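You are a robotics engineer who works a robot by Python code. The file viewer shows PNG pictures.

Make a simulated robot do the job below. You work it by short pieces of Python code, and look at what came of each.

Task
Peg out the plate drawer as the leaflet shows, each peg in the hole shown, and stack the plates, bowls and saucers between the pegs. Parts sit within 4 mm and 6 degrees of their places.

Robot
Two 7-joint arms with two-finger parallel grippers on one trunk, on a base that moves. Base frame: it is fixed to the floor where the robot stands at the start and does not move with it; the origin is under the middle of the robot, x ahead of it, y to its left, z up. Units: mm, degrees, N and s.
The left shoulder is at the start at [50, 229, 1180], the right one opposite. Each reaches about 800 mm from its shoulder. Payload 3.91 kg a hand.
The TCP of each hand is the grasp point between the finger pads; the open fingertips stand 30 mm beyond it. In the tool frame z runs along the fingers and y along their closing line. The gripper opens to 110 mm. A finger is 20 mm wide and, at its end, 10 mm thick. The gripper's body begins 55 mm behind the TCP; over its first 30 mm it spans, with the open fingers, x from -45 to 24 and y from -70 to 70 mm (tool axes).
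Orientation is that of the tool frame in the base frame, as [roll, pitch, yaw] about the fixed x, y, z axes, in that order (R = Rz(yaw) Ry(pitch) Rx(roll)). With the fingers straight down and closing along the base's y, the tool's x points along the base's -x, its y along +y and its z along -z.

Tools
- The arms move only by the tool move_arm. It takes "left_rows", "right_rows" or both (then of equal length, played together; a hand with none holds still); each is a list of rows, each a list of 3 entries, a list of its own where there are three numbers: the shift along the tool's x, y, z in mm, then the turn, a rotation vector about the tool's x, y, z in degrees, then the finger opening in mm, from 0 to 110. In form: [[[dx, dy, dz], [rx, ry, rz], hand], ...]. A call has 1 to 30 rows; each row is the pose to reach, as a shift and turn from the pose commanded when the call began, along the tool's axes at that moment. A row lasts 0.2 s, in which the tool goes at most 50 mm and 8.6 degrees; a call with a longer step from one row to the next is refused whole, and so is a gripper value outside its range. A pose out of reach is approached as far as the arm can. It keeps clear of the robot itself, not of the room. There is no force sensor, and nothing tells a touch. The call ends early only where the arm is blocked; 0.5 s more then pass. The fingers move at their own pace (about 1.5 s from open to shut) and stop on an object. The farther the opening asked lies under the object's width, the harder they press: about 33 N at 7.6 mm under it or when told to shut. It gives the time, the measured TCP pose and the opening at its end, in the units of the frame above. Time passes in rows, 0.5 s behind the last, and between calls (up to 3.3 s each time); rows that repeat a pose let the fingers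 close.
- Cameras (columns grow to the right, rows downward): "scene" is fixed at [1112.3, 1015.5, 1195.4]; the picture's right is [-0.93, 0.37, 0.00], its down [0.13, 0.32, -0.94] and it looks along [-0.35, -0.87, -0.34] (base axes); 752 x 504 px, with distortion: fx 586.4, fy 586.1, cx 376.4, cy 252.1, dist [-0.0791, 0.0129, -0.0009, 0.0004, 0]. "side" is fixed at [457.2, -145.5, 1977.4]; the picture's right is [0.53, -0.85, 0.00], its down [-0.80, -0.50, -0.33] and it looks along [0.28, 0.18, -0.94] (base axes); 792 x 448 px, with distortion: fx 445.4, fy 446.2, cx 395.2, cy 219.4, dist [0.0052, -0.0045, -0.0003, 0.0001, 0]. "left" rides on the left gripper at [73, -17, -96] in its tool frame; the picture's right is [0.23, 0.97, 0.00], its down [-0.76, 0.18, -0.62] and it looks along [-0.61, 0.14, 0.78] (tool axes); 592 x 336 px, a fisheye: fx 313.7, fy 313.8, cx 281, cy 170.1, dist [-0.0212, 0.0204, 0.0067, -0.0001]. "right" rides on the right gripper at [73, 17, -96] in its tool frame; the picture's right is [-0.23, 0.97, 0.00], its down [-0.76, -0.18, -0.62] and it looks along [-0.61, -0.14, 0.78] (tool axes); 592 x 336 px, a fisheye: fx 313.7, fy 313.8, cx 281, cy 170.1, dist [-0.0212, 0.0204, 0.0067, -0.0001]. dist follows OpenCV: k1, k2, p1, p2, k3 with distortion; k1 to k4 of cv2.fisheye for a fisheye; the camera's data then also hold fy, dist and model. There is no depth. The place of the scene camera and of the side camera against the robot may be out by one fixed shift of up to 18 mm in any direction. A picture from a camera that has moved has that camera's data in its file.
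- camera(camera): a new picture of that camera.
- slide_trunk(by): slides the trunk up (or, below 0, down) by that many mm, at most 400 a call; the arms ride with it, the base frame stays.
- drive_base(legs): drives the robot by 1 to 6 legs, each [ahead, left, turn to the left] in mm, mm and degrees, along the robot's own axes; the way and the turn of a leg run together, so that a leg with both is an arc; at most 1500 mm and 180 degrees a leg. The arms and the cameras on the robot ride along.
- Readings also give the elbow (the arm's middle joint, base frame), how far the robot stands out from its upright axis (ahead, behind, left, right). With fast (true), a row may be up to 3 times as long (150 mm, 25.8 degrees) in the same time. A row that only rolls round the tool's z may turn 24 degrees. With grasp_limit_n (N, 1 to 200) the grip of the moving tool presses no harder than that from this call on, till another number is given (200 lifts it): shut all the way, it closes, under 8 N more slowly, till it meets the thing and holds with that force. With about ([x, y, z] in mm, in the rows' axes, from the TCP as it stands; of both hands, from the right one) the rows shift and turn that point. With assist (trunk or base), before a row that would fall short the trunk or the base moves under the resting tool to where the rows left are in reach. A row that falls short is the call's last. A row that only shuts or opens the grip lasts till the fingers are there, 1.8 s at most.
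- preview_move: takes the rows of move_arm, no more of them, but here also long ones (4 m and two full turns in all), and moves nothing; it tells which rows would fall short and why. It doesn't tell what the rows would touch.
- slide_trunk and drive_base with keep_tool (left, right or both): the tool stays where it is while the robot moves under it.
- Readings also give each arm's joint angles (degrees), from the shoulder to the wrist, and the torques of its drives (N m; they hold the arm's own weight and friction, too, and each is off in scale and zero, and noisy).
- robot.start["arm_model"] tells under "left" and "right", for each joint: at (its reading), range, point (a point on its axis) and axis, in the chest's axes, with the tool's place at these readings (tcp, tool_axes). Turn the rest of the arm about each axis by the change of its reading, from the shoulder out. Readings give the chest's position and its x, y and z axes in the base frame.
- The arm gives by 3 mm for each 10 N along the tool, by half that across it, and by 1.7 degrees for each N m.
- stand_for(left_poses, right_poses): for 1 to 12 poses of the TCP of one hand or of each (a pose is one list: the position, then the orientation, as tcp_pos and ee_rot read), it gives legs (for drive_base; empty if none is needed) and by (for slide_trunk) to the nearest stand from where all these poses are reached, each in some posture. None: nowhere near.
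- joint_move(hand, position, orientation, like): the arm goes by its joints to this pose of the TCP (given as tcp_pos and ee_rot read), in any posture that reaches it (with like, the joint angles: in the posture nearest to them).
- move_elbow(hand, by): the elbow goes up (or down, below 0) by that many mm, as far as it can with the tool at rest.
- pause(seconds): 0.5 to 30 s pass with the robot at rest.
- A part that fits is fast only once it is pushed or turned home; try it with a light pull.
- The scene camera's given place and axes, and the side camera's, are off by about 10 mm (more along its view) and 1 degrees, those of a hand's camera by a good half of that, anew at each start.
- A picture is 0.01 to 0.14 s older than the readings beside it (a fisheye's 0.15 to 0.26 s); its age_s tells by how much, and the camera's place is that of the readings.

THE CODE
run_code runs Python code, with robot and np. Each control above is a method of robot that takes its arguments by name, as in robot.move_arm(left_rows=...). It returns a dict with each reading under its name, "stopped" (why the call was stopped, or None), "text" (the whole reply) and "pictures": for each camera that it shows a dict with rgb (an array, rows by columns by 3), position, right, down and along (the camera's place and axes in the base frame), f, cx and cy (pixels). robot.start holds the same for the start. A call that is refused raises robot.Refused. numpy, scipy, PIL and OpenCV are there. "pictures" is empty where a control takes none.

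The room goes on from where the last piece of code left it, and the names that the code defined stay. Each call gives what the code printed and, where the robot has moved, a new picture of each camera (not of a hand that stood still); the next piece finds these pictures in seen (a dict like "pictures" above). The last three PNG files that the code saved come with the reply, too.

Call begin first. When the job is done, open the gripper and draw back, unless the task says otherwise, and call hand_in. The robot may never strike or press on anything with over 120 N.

Request:
begin()

```text
The code runs in /workdir/runs/start0.
time: 0.0
left_tcp_pos: [494.6, 97.2, 1085.6]
left_ee_rot: [-179.9, 0.2, 180.0]
left_grip_width: 110.0
left_joint angles: [101.5, 26.0, -89.1, 85.9, -80.1, 96.5, -119.5]
left_joint torques: [13.63, 0.37, 6.08, -0.04, -0.04, -0.03, 0.13]
left_elbow: [330.5, 347.8, 1236.7]
right_tcp_pos: [363.8, -203.7, 1080.0]
right_ee_rot: [-179.9, 0.0, 180.0]
right_grip_width: 110.0
right_joint angles: [76.4, 49.6, -55.2, 122.8, -84.1, 115.2, -108.2]
right_joint torques: [14.48, 0.8, 3.85, -0.44, 0.03, 0.04, 0.02]
right_elbow: [260.9, -452.4, 1141.5]
trunk travel left (down, up): [-400.0, 103.0]
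robot x, y, heading: [0.6, 1.6, -0.1]
stands out: [542.0, 295.0, 408.0, 524.0]
chest position: [0.1, -0.4, 1180.2]
chest axes: [[1.0, 0.0, 0.0], [0.0, 1.0, 0.0], [0.0, 0.0, 1.0]]
at 0 s; pictures: scene, right, left, side
```

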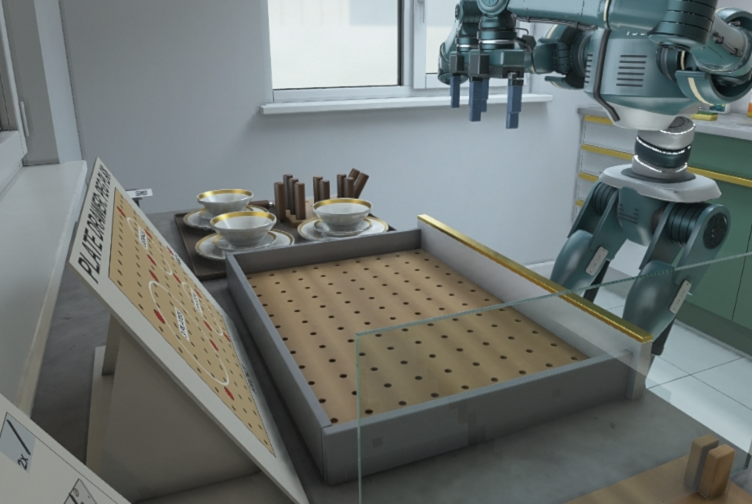

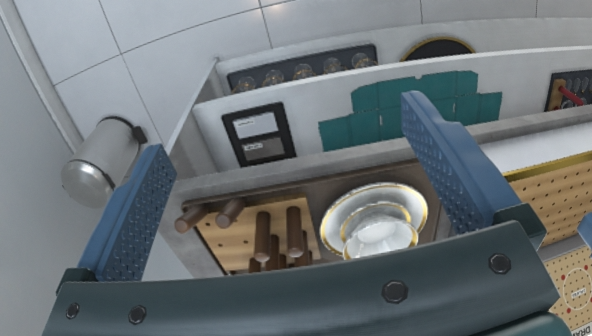

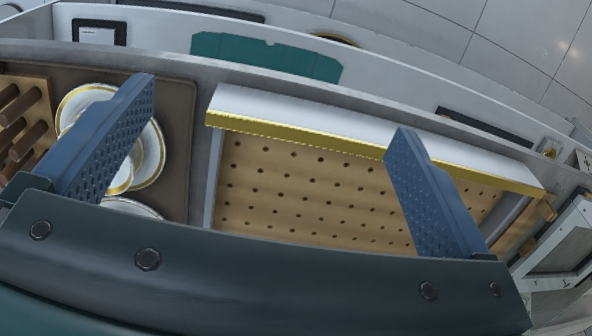

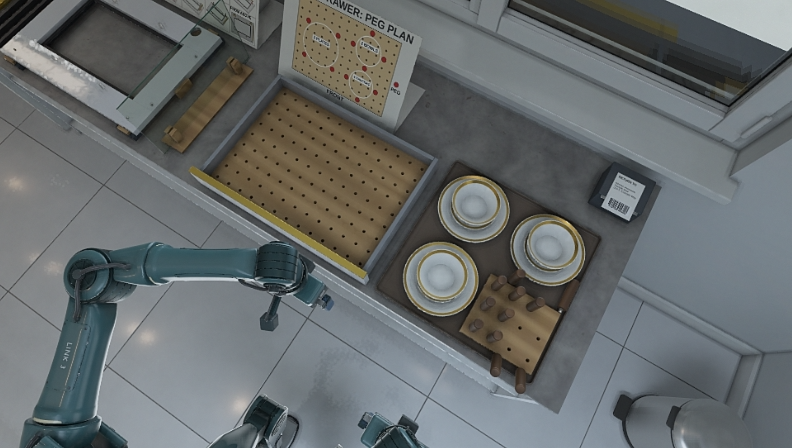

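```python
import json, os
from PIL import Image
S=robot.start
for k,v in S.items():
    if k not in('pictures',):
        print(k, v if k!='text' else '')
for k,p in S['pictures'].items():
    print(k,{a:(b if a!='rgb' else b.shape) for a,b in p.items()})
def up(p,name,box=None,s=3):
    im=Image.fromarray(p['rgb'] if isinstance(p,dict) else p)
    if box: im=im.crop(box)
    im=im.resize((int(im.width*s),int(im.height*s)),Image.LANCZOS); im.save(name)
up(S['pictures']['side'],'a.png',(260,0,460,140),6)
up(S['pictures']['side'],'b.png',(380,150,620,410),4)
up(S['pictures']['scene'],'c.png',(160,150,420,300),5)
print(os.getcwd())
```

```text
stopped None
text 
time 0.0
left_tcp_pos [494.6, 97.2, 1085.6]
left_ee_rot [-179.9, 0.2, 180.0]
left_grip_width 110.0
left_joint angles [101.5, 26.0, -89.1, 85.9, -80.1, 96.5, -119.5]
left_joint torques [13.63, 0.37, 6.08, -0.04, -0.04, -0.03, 0.13]
left_elbow [330.5, 347.8, 1236.7]
right_tcp_pos [363.8, -203.7, 1080.0]
right_ee_rot [-179.9, 0.0, 180.0]
right_grip_width 110.0
right_joint angles [76.4, 49.6, -55.2, 122.8, -84.1, 115.2, -108.2]
right_joint torques [14.48, 0.8, 3.85, -0.44, 0.03, 0.04, 0.02]
right_elbow [260.9, -452.4, 1141.5]
trunk travel left (down, up) [-400.0, 103.0]
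robot x, y, heading [0.6, 1.6, -0.1]
stands out [542.0, 295.0, 408.0, 524.0]
chest position [0.1, -0.4, 1180.2]
chest axes [[1.0, 0.0, 0.0], [0.0, 1.0, 0.0], [0.0, 0.0, 1.0]]
arm_model {'left': {'at': [101.46, 26.03, -89.12, 85.9, -80.15, 96.55, -119.49], 'range': [[-66.0, 170.0], [-23.0, 147.0], [-147.0, 147.0], [2.0, 144.0], [-164.0, 164.0], [-115.0, 115.0], [-172.0, 172.0]], 'point': [[50.0, 164.6, 0.0], [50.0, 229.0, 0.0], [131.9, 269.8, 16.6], [331.5, 347.1, 57.4], [395.4, 274.1, 71.8], [495.1, 97.6, 95.2], [495.2, 97.6, 40.2]], 'axis': [[0.0, -1.0, 0.0], [-0.1987, 0.0, 0.9801], [-0.8807, -0.4388, -0.1785], [0.2053, -0.0138, -0.9786], [-0.4888, 0.8648, -0.1147], [0.8705, 0.4921, 0.0008], [-0.001, 0.0001, 1.0]], 'slides': [False, False, False, False, False, False, False], 'tcp': [495.3, 97.6, -94.8], 'tool_axes': [[-1.0, 0.0001, -0.001], [0.0001, 1.0, -0.0001], [0.001, -0.0001, -1.0]]}, 'right': {'at': [76.37, 49.59, -55.19, 122.82, -84.13, 115.16, -108.15], 'range': [[-66.0, 170.0], [-23.0, 147.0], [-147.0, 147.0], [2.0, 144.0], [-164.0, 164.0], [-115.0, 115.0], [-172.0, 172.0]], 'point': [[50.0, -164.6, 0.0], [50.0, -229.0, 0.0], [108.6, -299.8, -14.2], [260.1, -454.4, -39.2], [305.9, -378.9, 3.5], [363.4, -203.4, 90.2], [363.4, -203.4, 35.2]], 'axis': [[0.0, -1.0, 0.0], [-0.2356, 0.0, -0.9718], [0.63, -0.7614, -0.1527], [-0.229, -0.37, 0.9004], [0.2823, 0.86, 0.4252], [-0.9501, 0.3118, 0.0001], [-0.0001, 0.0001, -1.0]], 'slides': [False, False, False, False, False, False, False], 'tcp': [363.4, -203.4, -99.8], 'tool_axes': [[-1.0, 0.0002, 0.0001], [0.0002, 1.0, 0.0001], [-0.0001, 0.0001, -1.0]]}}
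scene {'position': array([1112.3, 1015.5, 1195.4]), 'right': array([-0.9272,  0.3746,  0.    ]), 'down': array([ 0.128 ,  0.3169, -0.9398]), 'along': array([-0.352 , -0.8714, -0.3418]), 'f': 586.4, 'cx': 376.4, 'cy': 252.1, 'fy': 586.1, 'dist': array([-0.0791,  0.0129, -0.0009,  0.0004,  0.    ]), 'model': 'radial', 'age_s': 0.081, 'rgb': (504, 752, 3)}
right {'position': array([ 292.7, -187.3, 1175.2]), 'right': array([0.2268, 0.9739, 0.0014]), 'down': array([ 0.7617, -0.1782,  0.6229]), 'along': array([ 0.6069, -0.1403, -0.7823]), 'f': 313.7, 'cx': 281.0, 'cy': 170.1, 'fy': 313.8, 'dist': array([-0.0212,  0.0204,  0.0067, -0.0001]), 'model': 'fisheye', 'age_s': 0.196, 'rgb': (336, 592, 3)}
left {'position': array([ 421.2,   80.6, 1181.7]), 'right': array([-2.274e-01,  9.738e-01, -8.000e-04]), 'down': array([0.7614, 0.1783, 0.6233]), 'along': array([ 0.6071,  0.1412, -0.782 ]), 'f': 313.7, 'cx': 281.0, 'cy': 170.1, 'fy': 313.8, 'dist': array([-0.0212,  0.0204,  0.0067, -0.0001]), 'model': 'fisheye', 'age_s': 0.231, 'rgb': (336, 592, 3)}
side {'position': array([ 457.2, -145.5, 1977.4]), 'right': array([ 0.533 , -0.8461,  0.    ]), 'down': array([-0.7978, -0.5025, -0.3332]), 'along': array([ 0.2819,  0.1776, -0.9429]), 'f': 445.4, 'cx': 395.2, 'cy': 219.4, 'fy': 446.2, 'dist': array([ 0.0052, -0.0045, -0.0003,  0.0001,  0.    ]), 'model': 'radial', 'age_s': 0.103, 'rgb': (448, 792, 3)}
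/workdir/runs/start0
at 0 s; pictures: a.png, b.png, c.png
```

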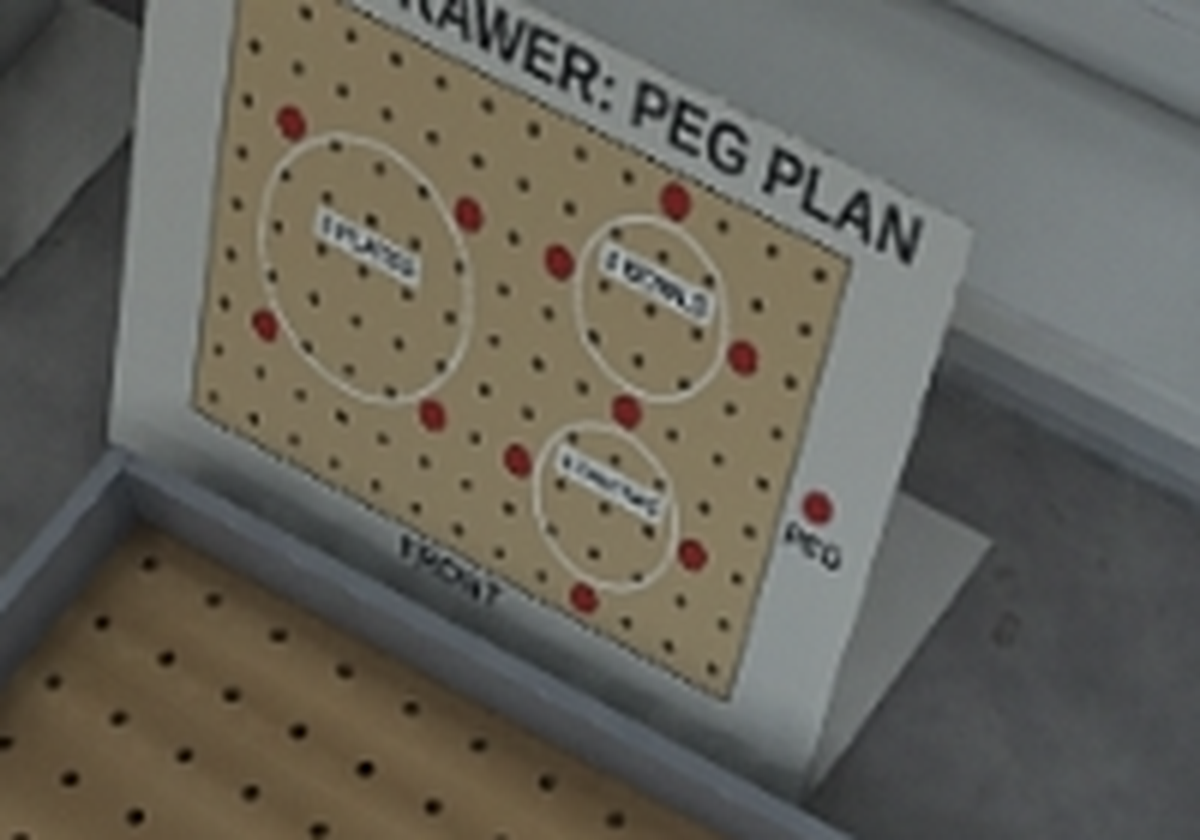

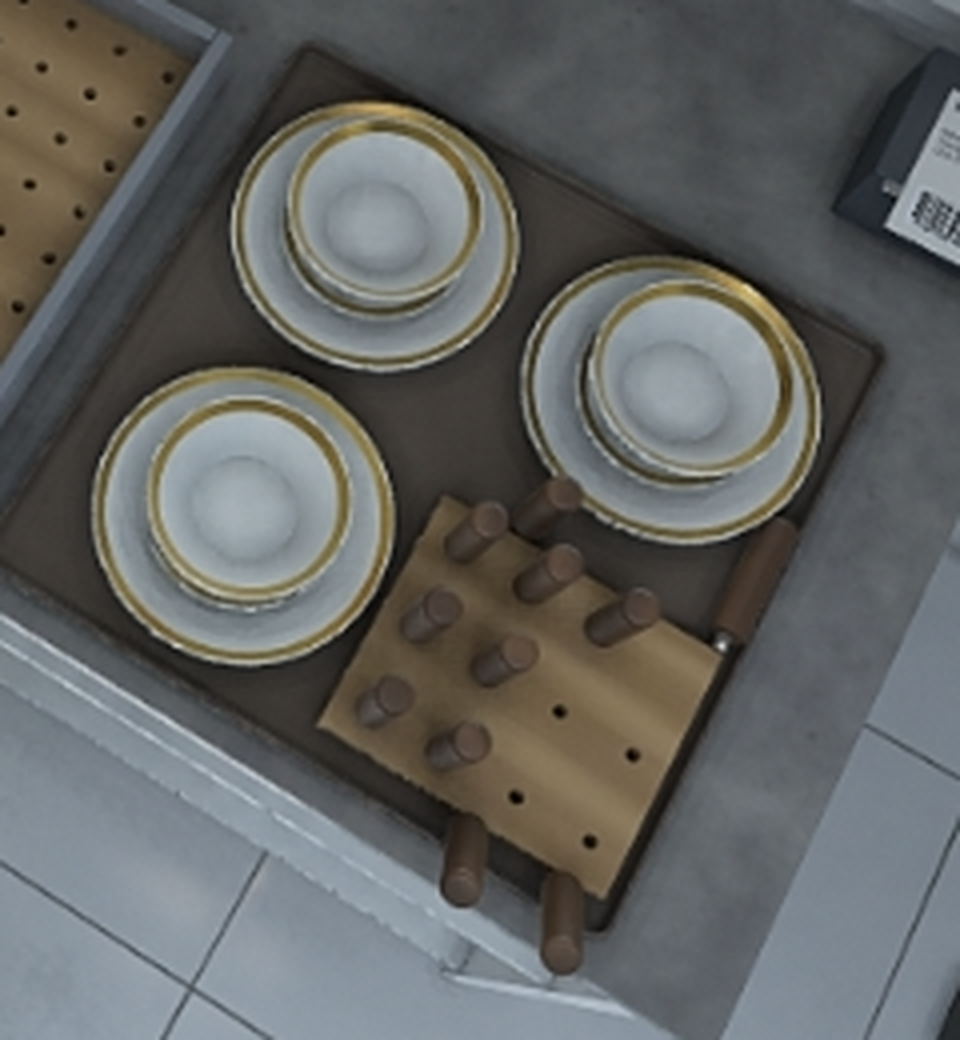

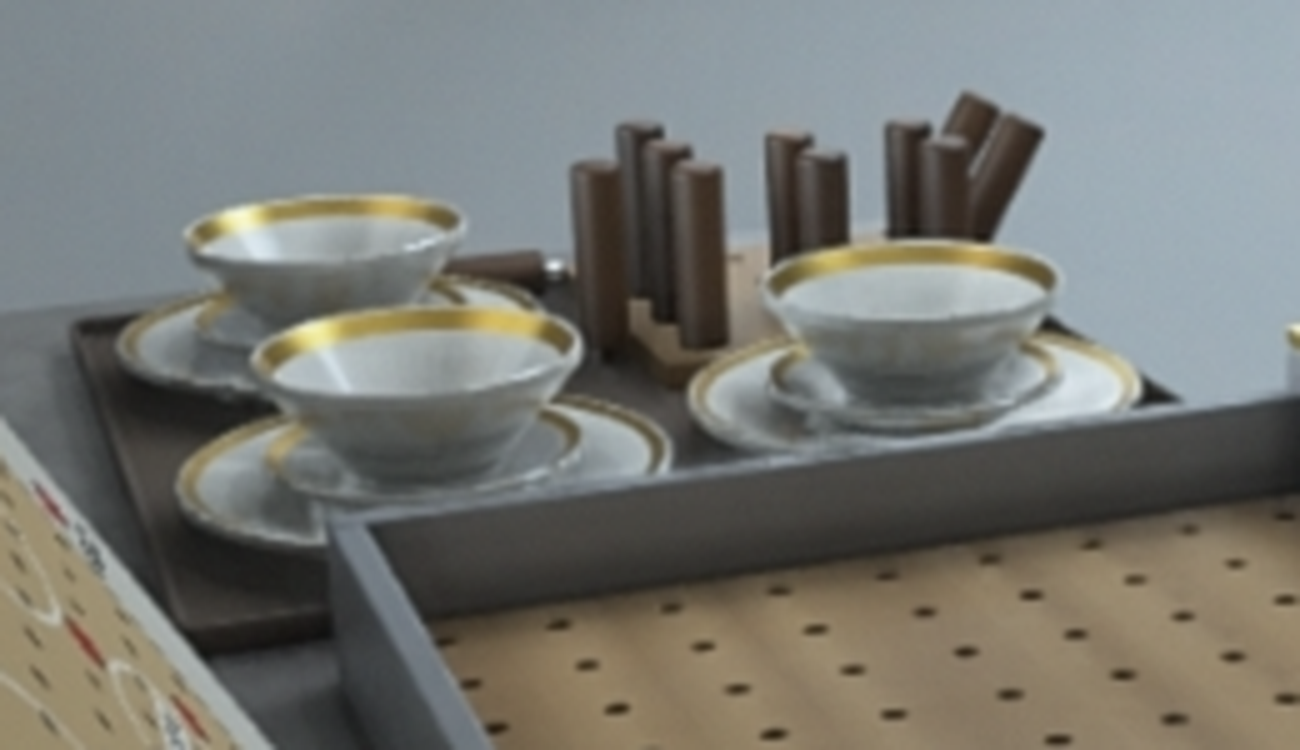

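```python
import time, cv2
from scipy.spatial.transform import Rotation as Rot
from scipy.optimize import least_squares
np.set_printoptions(precision=2,suppress=True,linewidth=160)
def camR(p):
    R=np.array([p['right'],p['down'],p['along']],float)
    u,s,vt=np.linalg.svd(R); return u@vt
def Kmat(p): return np.array([[p['f'],0,p['cx']],[0,p['fy'],p['cy']],[0,0,1.]])
def proj(p,X):
    X=np.atleast_2d(np.array(X,float)); Xc=(X-p['position'])@camR(p).T
    return projc(p,Xc)
def projc(p,Xc):
    d=p['dist']
    if p['model']=='fisheye':
        r=np.hypot(Xc[:,0],Xc[:,1])+1e-12; th=np.arctan2(r,Xc[:,2])
        td=th*(1+d[0]*th**2+d[1]*th**4+d[2]*th**6+d[3]*th**8)
        x=Xc[:,0]/r*td;y=Xc[:,1]/r*td
    else:
        x=Xc[:,0]/Xc[:,2];y=Xc[:,1]/Xc[:,2];r2=x*x+y*y
        k=1+d[0]*r2+d[1]*r2**2+d[4]*r2**3
        x,y=x*k+2*d[2]*x*y+d[3]*(r2+2*x*x), y*k+d[2]*(r2+2*y*y)+2*d[3]*x*y
    return np.c_[p['f']*x+p['cx'],p['fy']*y+p['cy']]
def rayc(p,uv):
    uv=np.atleast_2d(np.array(uv,float)); d=p['dist']
    if p['model']=='fisheye':
        x=(uv[:,0]-p['cx'])/p['f'];y=(uv[:,1]-p['cy'])/p['fy'];td=np.hypot(x,y)+1e-12;th=td.copy()
        for i in range(20): th=td/(1+d[0]*th**2+d[1]*th**4+d[2]*th**6+d[3]*th**8)
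        v=np.c_[np.sin(th)*x/td,np.sin(th)*y/td,np.cos(th)]
    else:
        n=cv2.undistortPoints(uv.reshape(-1,1,2),Kmat(p),np.array(d,float)).reshape(-1,2)
        v=np.c_[n,np.ones(len(n))]; v/=np.linalg.norm(v,axis=1)[:,None]
    return v
def ray(p,uv): return rayc(p,uv)@camR(p)
def onz(p,uv,z):
    v=ray(p,uv); t=(z-p['position'][2])/v[:,2]; return p['position']+v*t[:,None]
def tri(obs):
    A=np.zeros((3,3));b=np.zeros(3)
    for p,uv in obs:
        v=ray(p,uv)[0];M=np.eye(3)-np.outer(v,v);A+=M;b+=M@p['position']
    X=np.linalg.solve(A,b)
    return X,[float(np.linalg.norm(np.cross(X-p['position'],ray(p,uv)[0]))) for p,uv in obs]
P0=S['pictures']
sc,sd=P0['scene'],P0['side']
print('front corner right top',tri([(sc,(420,216)),(sd,(365,279))]))
print('front corner left top',tri([(sc,(648,339)),(sd,(191,170))]))
print('back corner right top',tri([(sc,(226,253)),(sd,(437,159))]))
print('back corner left top',tri([(sc,(326,430)),(sd,(280,76))]))
print('bowl A',tri([(sc,(160+912/5,150+280/5)),(sd,(380+250/4,150+500/4))]))
print('bowl B',tri([(sc,(160+415/5,150+352/5)),(sd,(380+385/4,150+210/4))]))
print('bowl C',tri([(sc,(160+325/5,150+230/5)),(sd,(380+692/4,150+378/4))]))
up(sd,'a.png',(180,60,450,290),4)
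up(sc,'b.png',(210,200,670,490),3)
```

```text
front corner right top (array([619.23,  39.1 , 872.85]), [7.04378718489725, 7.043787184897179])
front corner left top (array([611.91, 600.21, 884.05]), [4.0233679129095234, 4.023367912909666])
back corner right top (array([1003.25,   62.09,  858.13]), [2.173678261597906, 2.1736782615982913])
back corner left top (array([990.1 , 595.04, 866.8 ]), [1.0715291125568316, 1.071529112556818])
bowl A (array([ 729.58, -117.82,  864.12]), [2.069959847210129, 2.0699598472098835])
bowl B (array([945.6 , -94.23, 864.58]), [0.9066669869407692, 0.9066669869405577])
bowl C (array([ 949.31, -319.38,  860.63]), [2.160845957858259, 2.1608459578581996])
at 0 s; pictures: a.png, b.png
```

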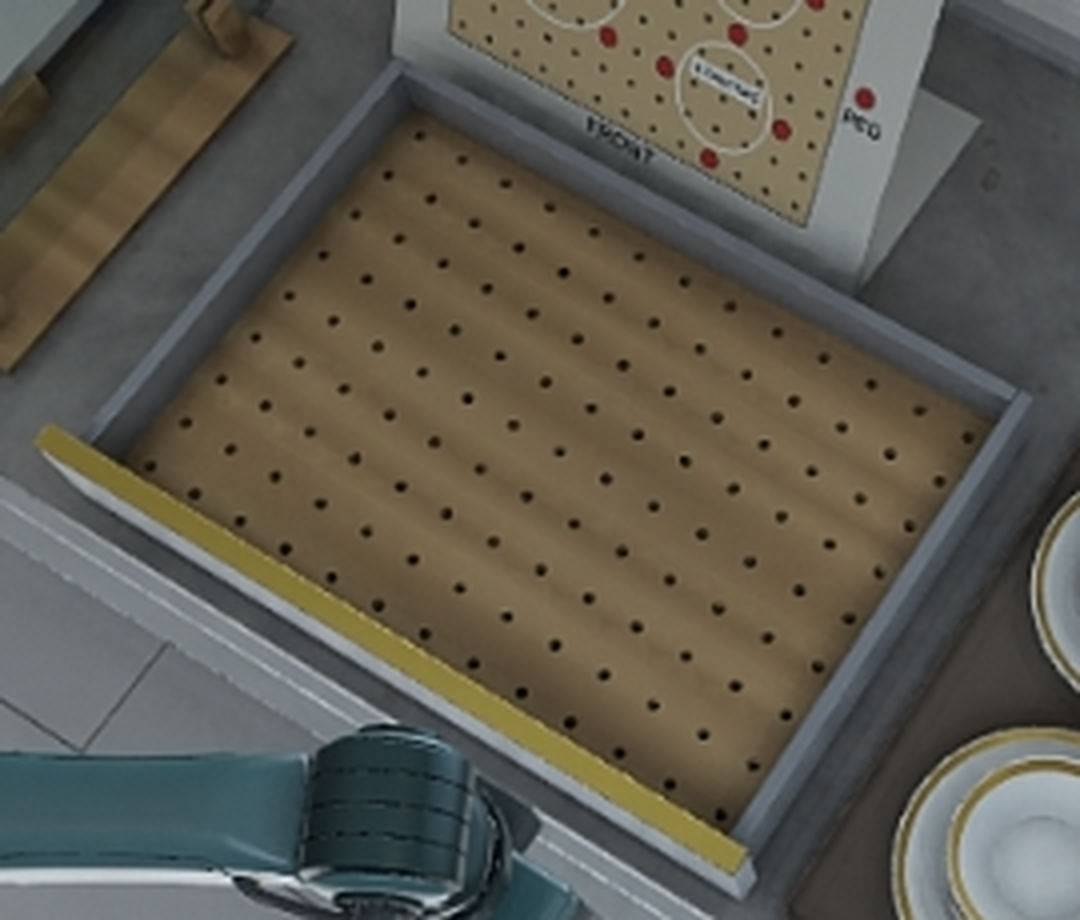

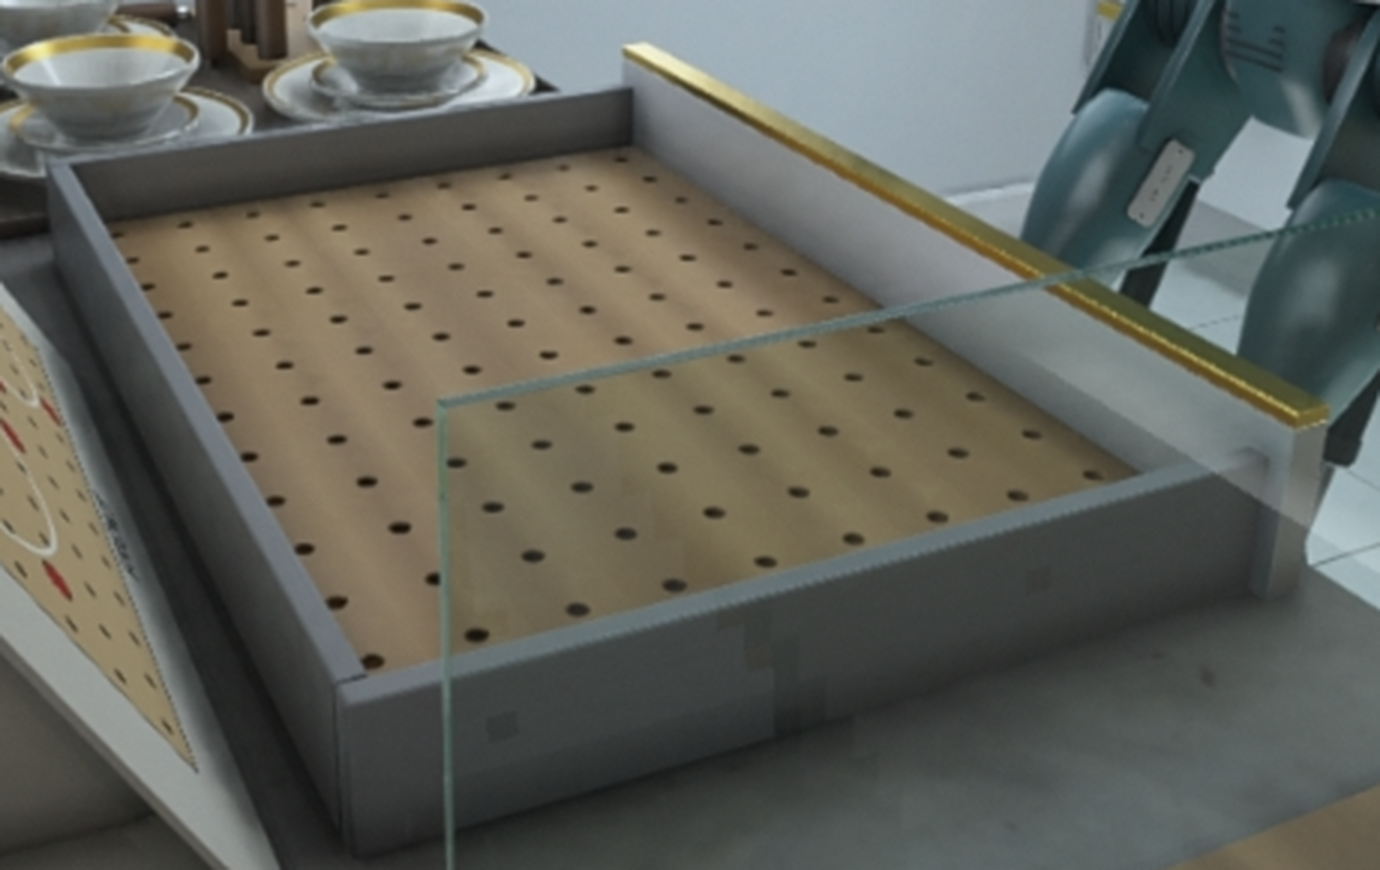

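```python
def f6(x,y): return (260+(x+.5)/6-.5,(y+.5)/6-.5)
# leaflet: col 0..12 left to right, row 0 front..8 back
pts={(0,0):f6(212,397),(12,0):f6(712,668),(12,8):f6(819,274),(0,7):f6(255,46),(1,8):f6(306,13)}
src=np.array([[c*80+80,(8-r)*80+80] for c,r in pts],np.float32);dst=np.array(list(pts.values()),np.float32)
H,_=cv2.findHomography(src,dst)
im=cv2.warpPerspective(sd['rgb'],H,(1120,860),flags=cv2.WARP_INVERSE_MAP|cv2.INTER_CUBIC)
im=np.clip(im*1.6,0,255).astype(np.uint8)
for c in range(13): cv2.putText(im,str(c),(c*80+70,30),0,.8,(0,0,255),2)
for r in range(9): cv2.putText(im,str(r),(10,(8-r)*80+88),0,.8,(0,0,255),2)
Image.fromarray(im).save('a.png')
Hi=np.linalg.inv(H)
for q in [(291,122),(468,214),(265,325),(432,415),(675,201),(559,262),(742,357),(626,410),(517,460),(692,554),(584,597)]:
    v=Hi@np.r_[f6(*q),1];v=v[:2]/v[2];print((v[0]-80)/80,8-(v[1]-80)/80)
up(P0['right'],'b.png',(160,170,450,290),4)
```

```text
0.9842904544339465 6.001817422635192
4.98796353612893 5.995277990806528
1.0056061207778058 2.000405733144272
4.991600236500953 1.9858481139386495
8.997578498709046 7.995448599660685
7.007765237078442 5.979916629050349
10.981430766843904 5.975605165283134
8.982601521060708 3.9896248041452598
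6.978686209817644 1.9939712969746681
10.995933227928806 1.984947136430061
9.006296226543848 0.03255955982100023
at 0 s; pictures: a.png, b.png
```

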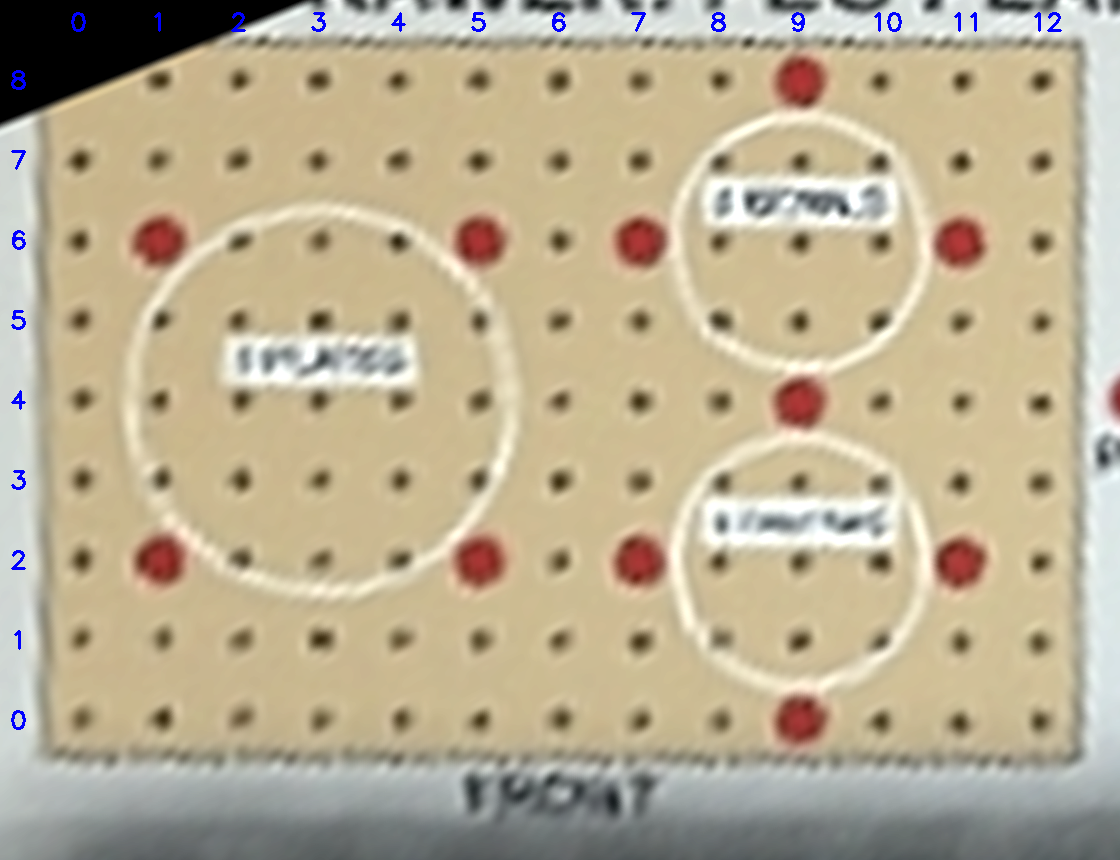

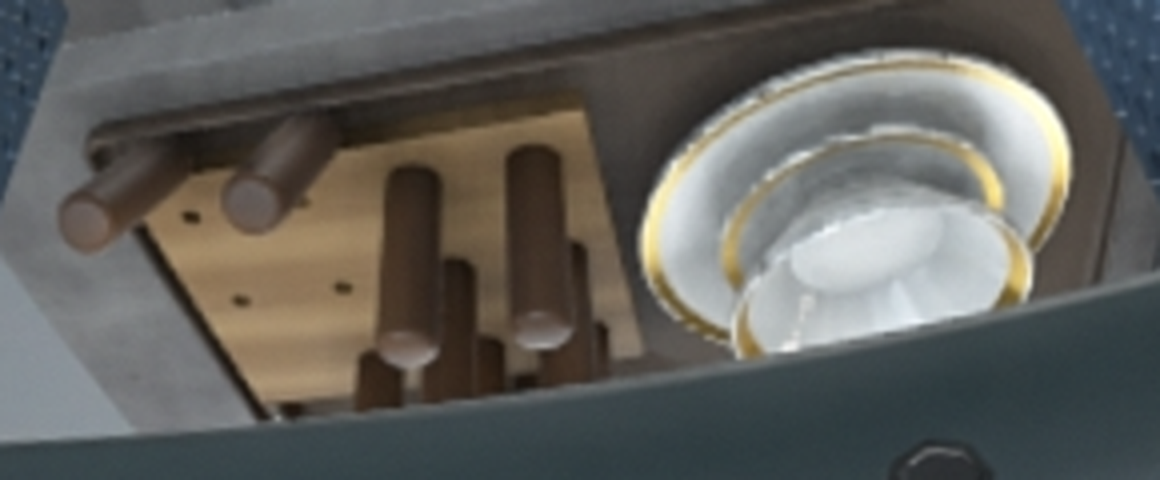

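```python
r=robot.pause(seconds=2)
print(r['text'])
a=robot.camera(camera='side')['pictures']['side'];b=robot.camera(camera='scene')['pictures']['scene']
up(a,'a.png',(450,255,600,405),7)
up(b,'b.png',(240,160,380,240),9)
```

```text
time: 2.0
left_tcp_pos: [494.6, 97.2, 1085.6]
left_ee_rot: [-179.9, 0.2, 180.0]
left_grip_width: 110.0
left_joint angles: [101.5, 26.0, -89.1, 85.9, -80.1, 96.6, -119.5]
left_joint torques: [13.72, 0.44, 6.26, -0.04, -0.04, -0.04, 0.14]
left_elbow: [330.5, 347.8, 1236.7]
right_tcp_pos: [363.8, -203.7, 1080.0]
right_ee_rot: [-179.9, 0.0, 180.0]
right_grip_width: 110.0
right_joint angles: [76.4, 49.6, -55.2, 122.8, -84.1, 115.2, -108.2]
right_joint torques: [14.46, 0.88, 3.88, -0.44, 0.02, 0.02, 0.02]
right_elbow: [260.9, -452.4, 1141.5]
trunk travel left (down, up): [-400.0, 103.0]
robot x, y, heading: [0.6, 1.6, -0.1]
stands out: [542.0, 295.0, 408.0, 524.0]
chest position: [0.1, -0.4, 1180.2]
chest axes: [[1.0, 0.0, 0.0], [0.0, 1.0, 0.0], [0.0, 0.0, 1.0]]
at 2 s; pictures: scene, side, a.png, b.png
```

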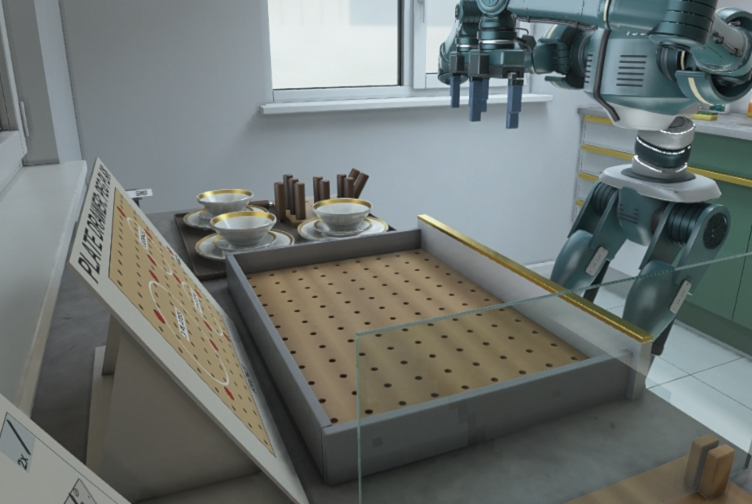

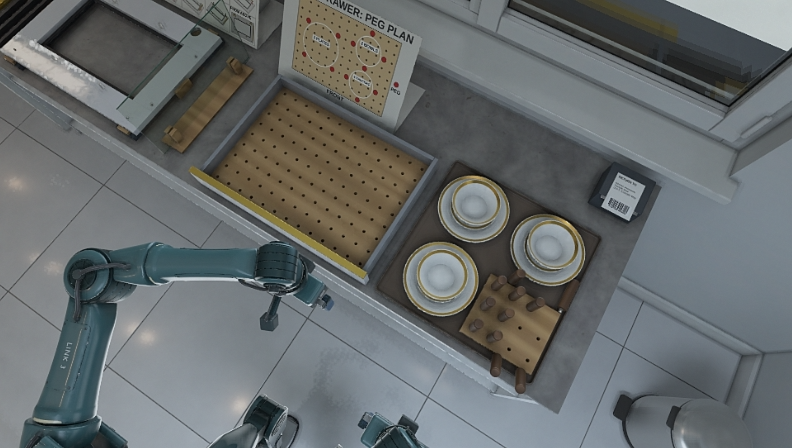

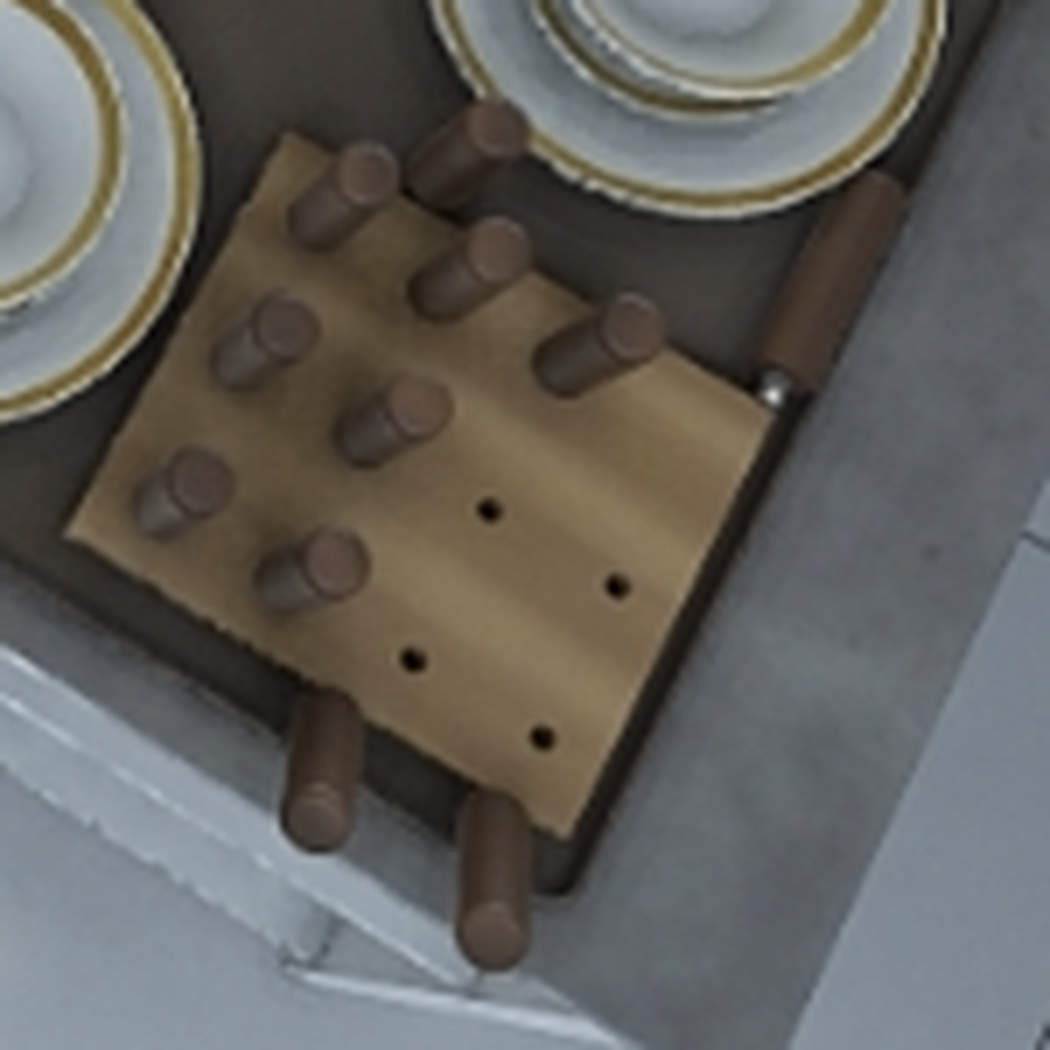

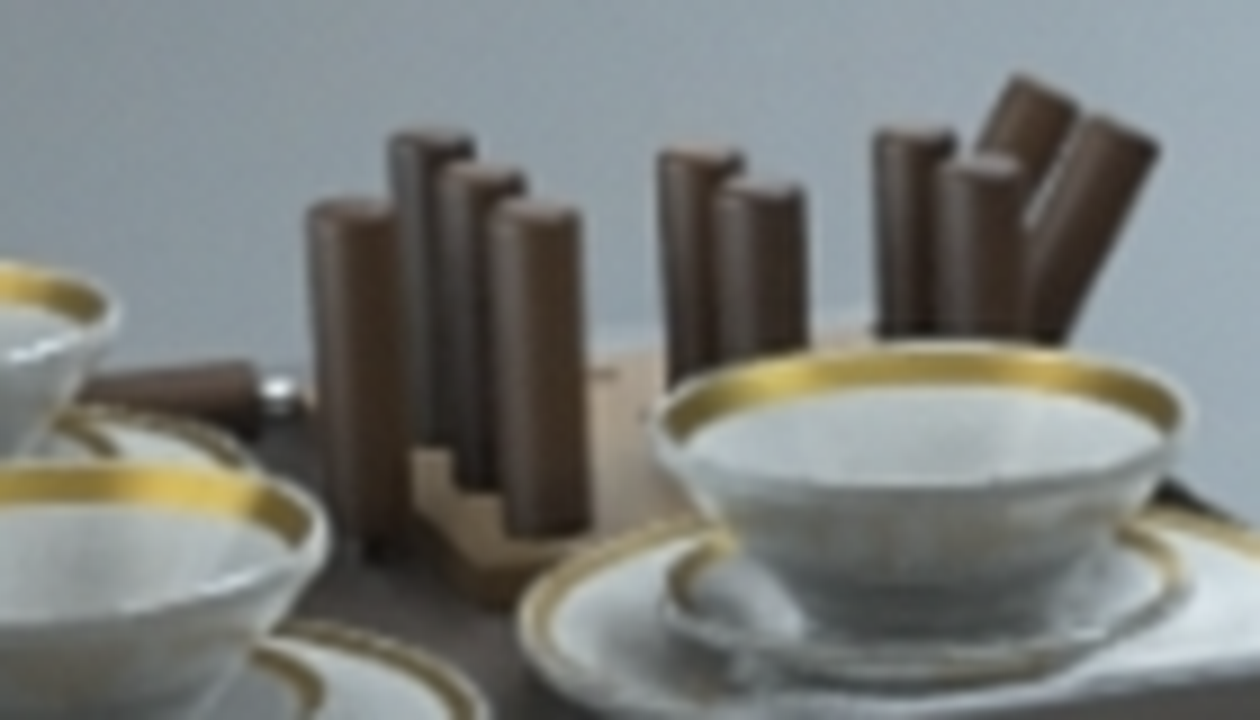

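```python
class St: pass
st=St(); st.r=r; st.log=[]
def rpy2R(a): return Rot.from_euler('xyz',a,degrees=True).as_matrix()
def R2rpy(R): return Rot.from_matrix(R).as_euler('xyz',degrees=True)
def rv(v): return Rot.from_rotvec(np.radians(np.array(v,float))).as_matrix()
def pose(h,r=None):
    r=r or st.r
    return np.array(r[h+'_tcp_pos'],float),rpy2R(r[h+'_ee_rot'])
RD=np.diag([-1.,1,-1])
def Rhand(yaw=0,tilt=0,roll=0):
    # fingers down; roll about tool z; then tilted so fingers point toward azimuth yaw by tilt from vertical
    return rv([0,0,yaw])@rv([0,-tilt,0])@RD@rv([0,0,roll])
AM=S['arm_model']
def fk(h,q,full=False):
    m=AM[h];R=np.eye(3);t=np.zeros(3);pts=[];axs=[]
    for i in range(7):
        a=np.array(m['axis'][i]);a=a/np.linalg.norm(a);p=np.array(m['point'][i])
        pts.append(R@p+t);axs.append(R@a)
        Ri=Rot.from_rotvec(a*np.radians(q[i]-m['at'][i])).as_matrix()
        t=R@(p-Ri@p)+t;R=R@Ri
    P=R@np.array(m['tcp'])+t;Rt=R@np.array(m['tool_axes']).T
    return (P,Rt,np.array(pts),np.array(axs)) if full else (P,Rt)
def ik(h,P,R,q0,margin=3,it=150):
    rg=np.array(AM[h]['range']);lo=rg[:,0]+margin;hi=rg[:,1]-margin
    q=np.clip(np.array(q0,float),lo,hi)
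    for k in range(it):
        p,Rt,pts,axs=fk(h,q,True)
        e=np.r_[P-p,200*Rot.from_matrix(R@Rt.T).as_rotvec()]
        if np.linalg.norm(e)<.3: return q,0.
        J=np.r_[np.cross(axs,p-pts).T,200*axs.T]
        W=np.ones(7)
        for _ in range(3):
            Jw=J*W
            dq=np.degrees(Jw.T@np.linalg.solve(Jw@Jw.T+100*np.eye(6),e))
            bad=((q<=lo+1e-6)&(dq<0))|((q>=hi-1e-6)&(dq>0))
            if not bad.any():break
            W[bad]=0
        m=np.abs(dq).max()
        if m>15:dq*=15/m
        q=np.clip(q+dq,lo,hi)
        if m<1e-3:break
    return q,float(np.linalg.norm(e))
for h in('left','right'): print(fk(h,r[h+'_joint angles'])[0])
def P6(p,R): return [float(x) for x in np.r_[p,R2rpy(R)]]
for p in ([970,200,900],[950,-320,900],[800,-300,880]):
  for tilt in (0,20,40):
    o=robot.stand_for(right_poses=[P6(p,Rhand(0,tilt))]);print(p,tilt,{k:v for k,v in o.items() if k not in('pictures',)})
```

```text
[495.08  97.39 -94.39]
[ 363.39 -203.59  -99.67]
[970, 200, 900] 0 {'stopped': None, 'text': 'legs: [[225.0, 225.0, 0.0], [0.0, 0.0, 60.0]]\nby: -100.0', 'legs': [[225.0, 225.0, 0.0], [0.0, 0.0, 60.0]], 'by': -100.0}
[970, 200, 900] 20 {'stopped': None, 'text': 'legs: [[225.0, 150.0, 0.0], [0.0, 0.0, 60.0]]\nby: 0.0', 'legs': [[225.0, 150.0, 0.0], [0.0, 0.0, 60.0]], 'by': 0.0}
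[970, 200, 900] 40 {'stopped': None, 'text': 'legs: [[225.0, 225.0, 0.0], [0.0, 0.0, 30.0]]\nby: -100.0', 'legs': [[225.0, 225.0, 0.0], [0.0, 0.0, 30.0]], 'by': -100.0}
[950, -320, 900] 0 {'stopped': None, 'text': 'legs: [[225.0, -225.0, 0.0], [0.0, 0.0, 60.0]]\nby: -100.0', 'legs': [[225.0, -225.0, 0.0], [0.0, 0.0, 60.0]], 'by': -100.0}
[950, -320, 900] 20 {'stopped': None, 'text': 'legs: [[225.0, -75.0, 0.0], [0.0, 0.0, 60.0]]\nby: 0.0', 'legs': [[225.0, -75.0, 0.0], [0.0, 0.0, 60.0]], 'by': 0.0}
[950, -320, 900] 40 {'stopped': None, 'text': 'legs: [[225.0, 0.0, 0.0], [0.0, 0.0, 30.0]]\nby: 0.0', 'legs': [[225.0, 0.0, 0.0], [0.0, 0.0, 30.0]], 'by': 0.0}
[800, -300, 880] 0 {'stopped': None, 'text': 'legs: [[225.0, 0.0, 0.0], [0.0, 0.0, 15.0]]\nby: 0.0', 'legs': [[225.0, 0.0, 0.0], [0.0, 0.0, 15.0]], 'by': 0.0}
[800, -300, 880] 20 {'stopped': None, 'text': 'legs: [[225.0, 0.0, 0.0]]\nby: 0.0', 'legs': [[225.0, 0.0, 0.0]], 'by': 0.0}
[800, -300, 880] 40 {'stopped': None, 'text': 'legs: [[150.0, 0.0, 0.0]]\nby: -100.0', 'legs': [[150.0, 0.0, 0.0]], 'by': -100.0}
at 2 s; pictures: scene, side
```

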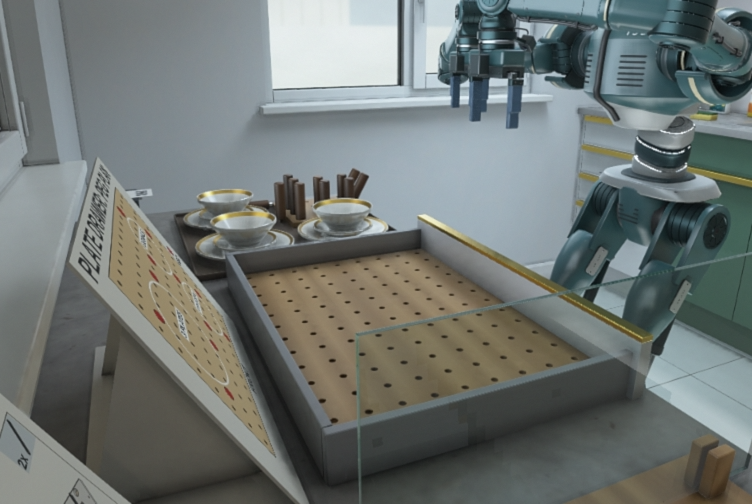

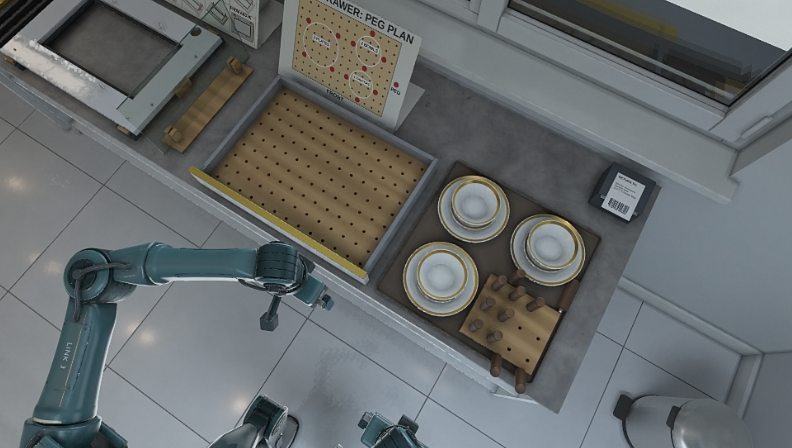

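```python
from scipy.spatial.transform import Slerp
st.grip={'left':110.,'right':110.}
st.cmd={h:pose(h) for h in('left','right')}
def upd(r):
    st.r=r
    if r.get('stopped'): print('STOPPED:',r['stopped'])
    return r
def sync(h=None):
    for k in ([h] if h else ['left','right']): st.cmd[k]=pose(k)
def interp(p0,R0,way,v=40,w=7):
    out=[]
    for wp in way:
        p1,R1=np.array(wp[0],float),wp[1]
        rvv=Rot.from_matrix(R0.T@R1).as_rotvec()
        n=max(1,int(np.ceil(max(np.linalg.norm(p1-p0)/v,np.degrees(np.linalg.norm(rvv))/w)-1e-9)))
        for i in range(1,n+1):
            s=i/n; out.append((p0+(p1-p0)*s,R0@Rot.from_rotvec(rvv*s).as_matrix()))
        p0,R0=p1,R1
    return out
def mkrows(p0,R0,seq,g):
    return [[[float(x) for x in R0.T@(p-p0)],[float(x) for x in np.degrees(Rot.from_matrix(R0.T@R).as_rotvec())],float(g)] for p,R in seq]
def play(h,seq,g=None,**kw):
    if g is not None: st.grip[h]=float(g)
    for i in range(0,len(seq),30):
        part=seq[i:i+30];p0,R0=st.cmd[h]
        r=upd(robot.move_arm(**{h+'_rows':mkrows(p0,R0,part,st.grip[h])},**kw))
        st.cmd[h]=part[-1]
        e=np.linalg.norm(pose(h)[0]-part[-1][0]);ea=np.degrees(Rot.from_matrix(pose(h)[1].T@part[-1][1]).magnitude())
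        if r.get('stopped') or e>8 or ea>4:
            print('OFF',h,round(e,1),round(ea,1),r['text'][:400]); sync(h); raise RuntimeError('move fell short')
    return r
def go(h,p=None,R=None,v=40,w=7,g=None,hold=0,**kw):
    p0,R0=st.cmd[h]
    p=p0 if p is None else np.array(p,float); R=R0 if R is None else R
    seq=interp(p0,R0,[(p,R)],v,w); seq+= [seq[-1]]*hold
    return play(h,seq,g,**kw)
def prev(h,way):
    p0,R0=st.cmd[h]
    o=robot.preview_move(**{h+'_rows':mkrows(p0,R0,[(np.array(a,float),b) for a,b in way],st.grip[h])})
    return o['text']
def show(h='right'):
    r=st.r;p,R=pose(h)
    print(h,p,r[h+'_ee_rot'],'g',r[h+'_grip_width'],'err',p-st.cmd[h][0],np.degrees(Rot.from_matrix(R@st.cmd[h][1].T).as_rotvec()),'q',r[h+'_joint angles'],'elb',r[h+'_elbow'])
print(prev('left',[([200,420,1000],RD)]))
print(prev('right',[([200,-420,1000],RD)]))
```

```text
every row is in reach
every row is in reach
at 2 s; pictures: scene, side
```

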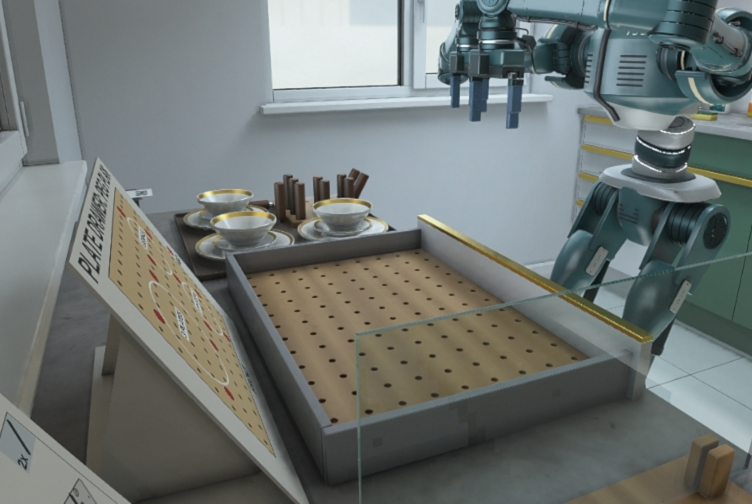

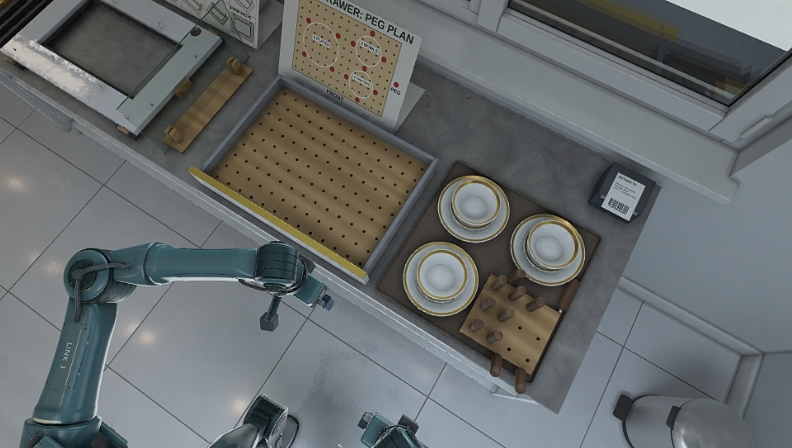

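```python
go('left',[200,420,1000],RD);show('left');print(st.r['stands out'])
go('right',[200,-420,1000],RD);show();print(st.r['stands out'],st.r['chest position'])
```

```text
left [200.5 421.1 999.2] [179.9, -0.2, 180.0] g 110.0 err [ 0.5  1.1 -0.8] [ 0.1  0.2 -0. ] q [98.2, 120.0, -94.1, 140.5, -90.2, 95.3, -159.5] elb [-84.5, 507.0, 1162.8]
[409.0, 295.0, 566.0, 525.0]
right [ 199.7 -419.7  999.5] [180.0, 0.1, 180.0] g 110.0 err [-0.3  0.3 -0.5] [ 0.  -0.1 -0. ] q [66.5, 122.4, -72.1, 140.7, -83.7, 79.0, -160.4] elb [-84.1, -501.8, 1245.1]
[295.0, 295.0, 566.0, 563.0] [0.6, 0.2, 1178.6]
at 7 s; pictures: scene, right, left, side
```

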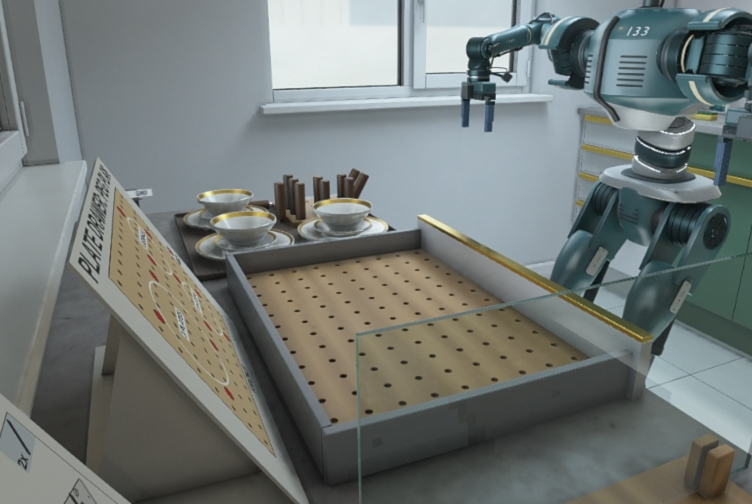

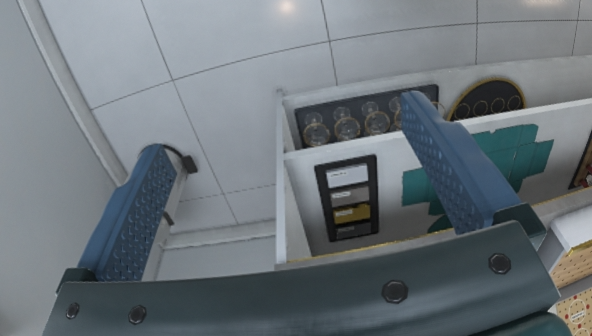

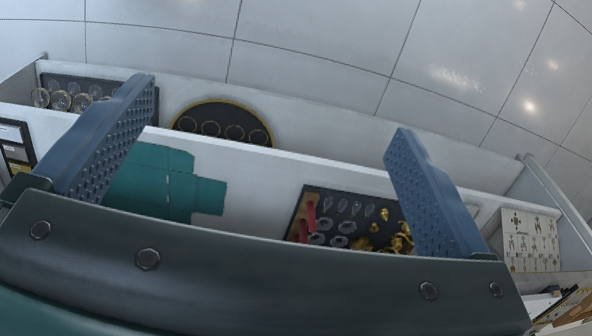

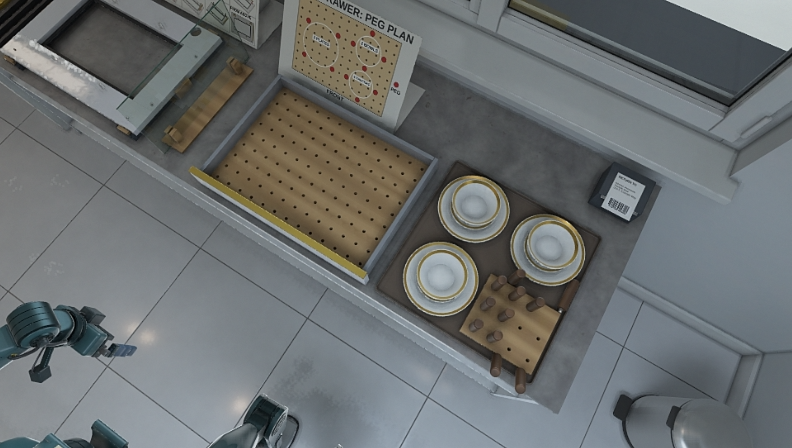

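```python
print(prev('right',[([300,-250,1000],Rhand(0,0)),([280,-150,1000],Rhand(0,-40))]))
go('right',[300,-250,1000],RD);go('right',[280,-200,1000],Rhand(0,-35));show()
p=robot.camera(camera='right')['pictures']['right']
im=p['rgb'].copy()
a=np.linspace(0,2*np.pi,100)
for z,c in((0,(255,0,0)),(150,(0,255,0))):
    uv=proj(p,np.c_[295*np.cos(a),295*np.sin(a),a*0+z])
    for u in uv: cv2.circle(im,(int(u[0]),int(u[1])),1,c,-1)
up(im,'a.png',None,2)
```

```text
every row is in reach
right [ 279.8 -200.3  999.4] [179.7, -34.9, 180.0] g 110.0 err [-0.2 -0.3 -0.6] [ 0.25 -0.1  -0.17] q [76.3, 53.3, -78.8, 119.8, -63.9, 107.0, -108.2] elb [245.5, -465.6, 1135.2]
at 10 s; pictures: scene, right, side, a.png
```

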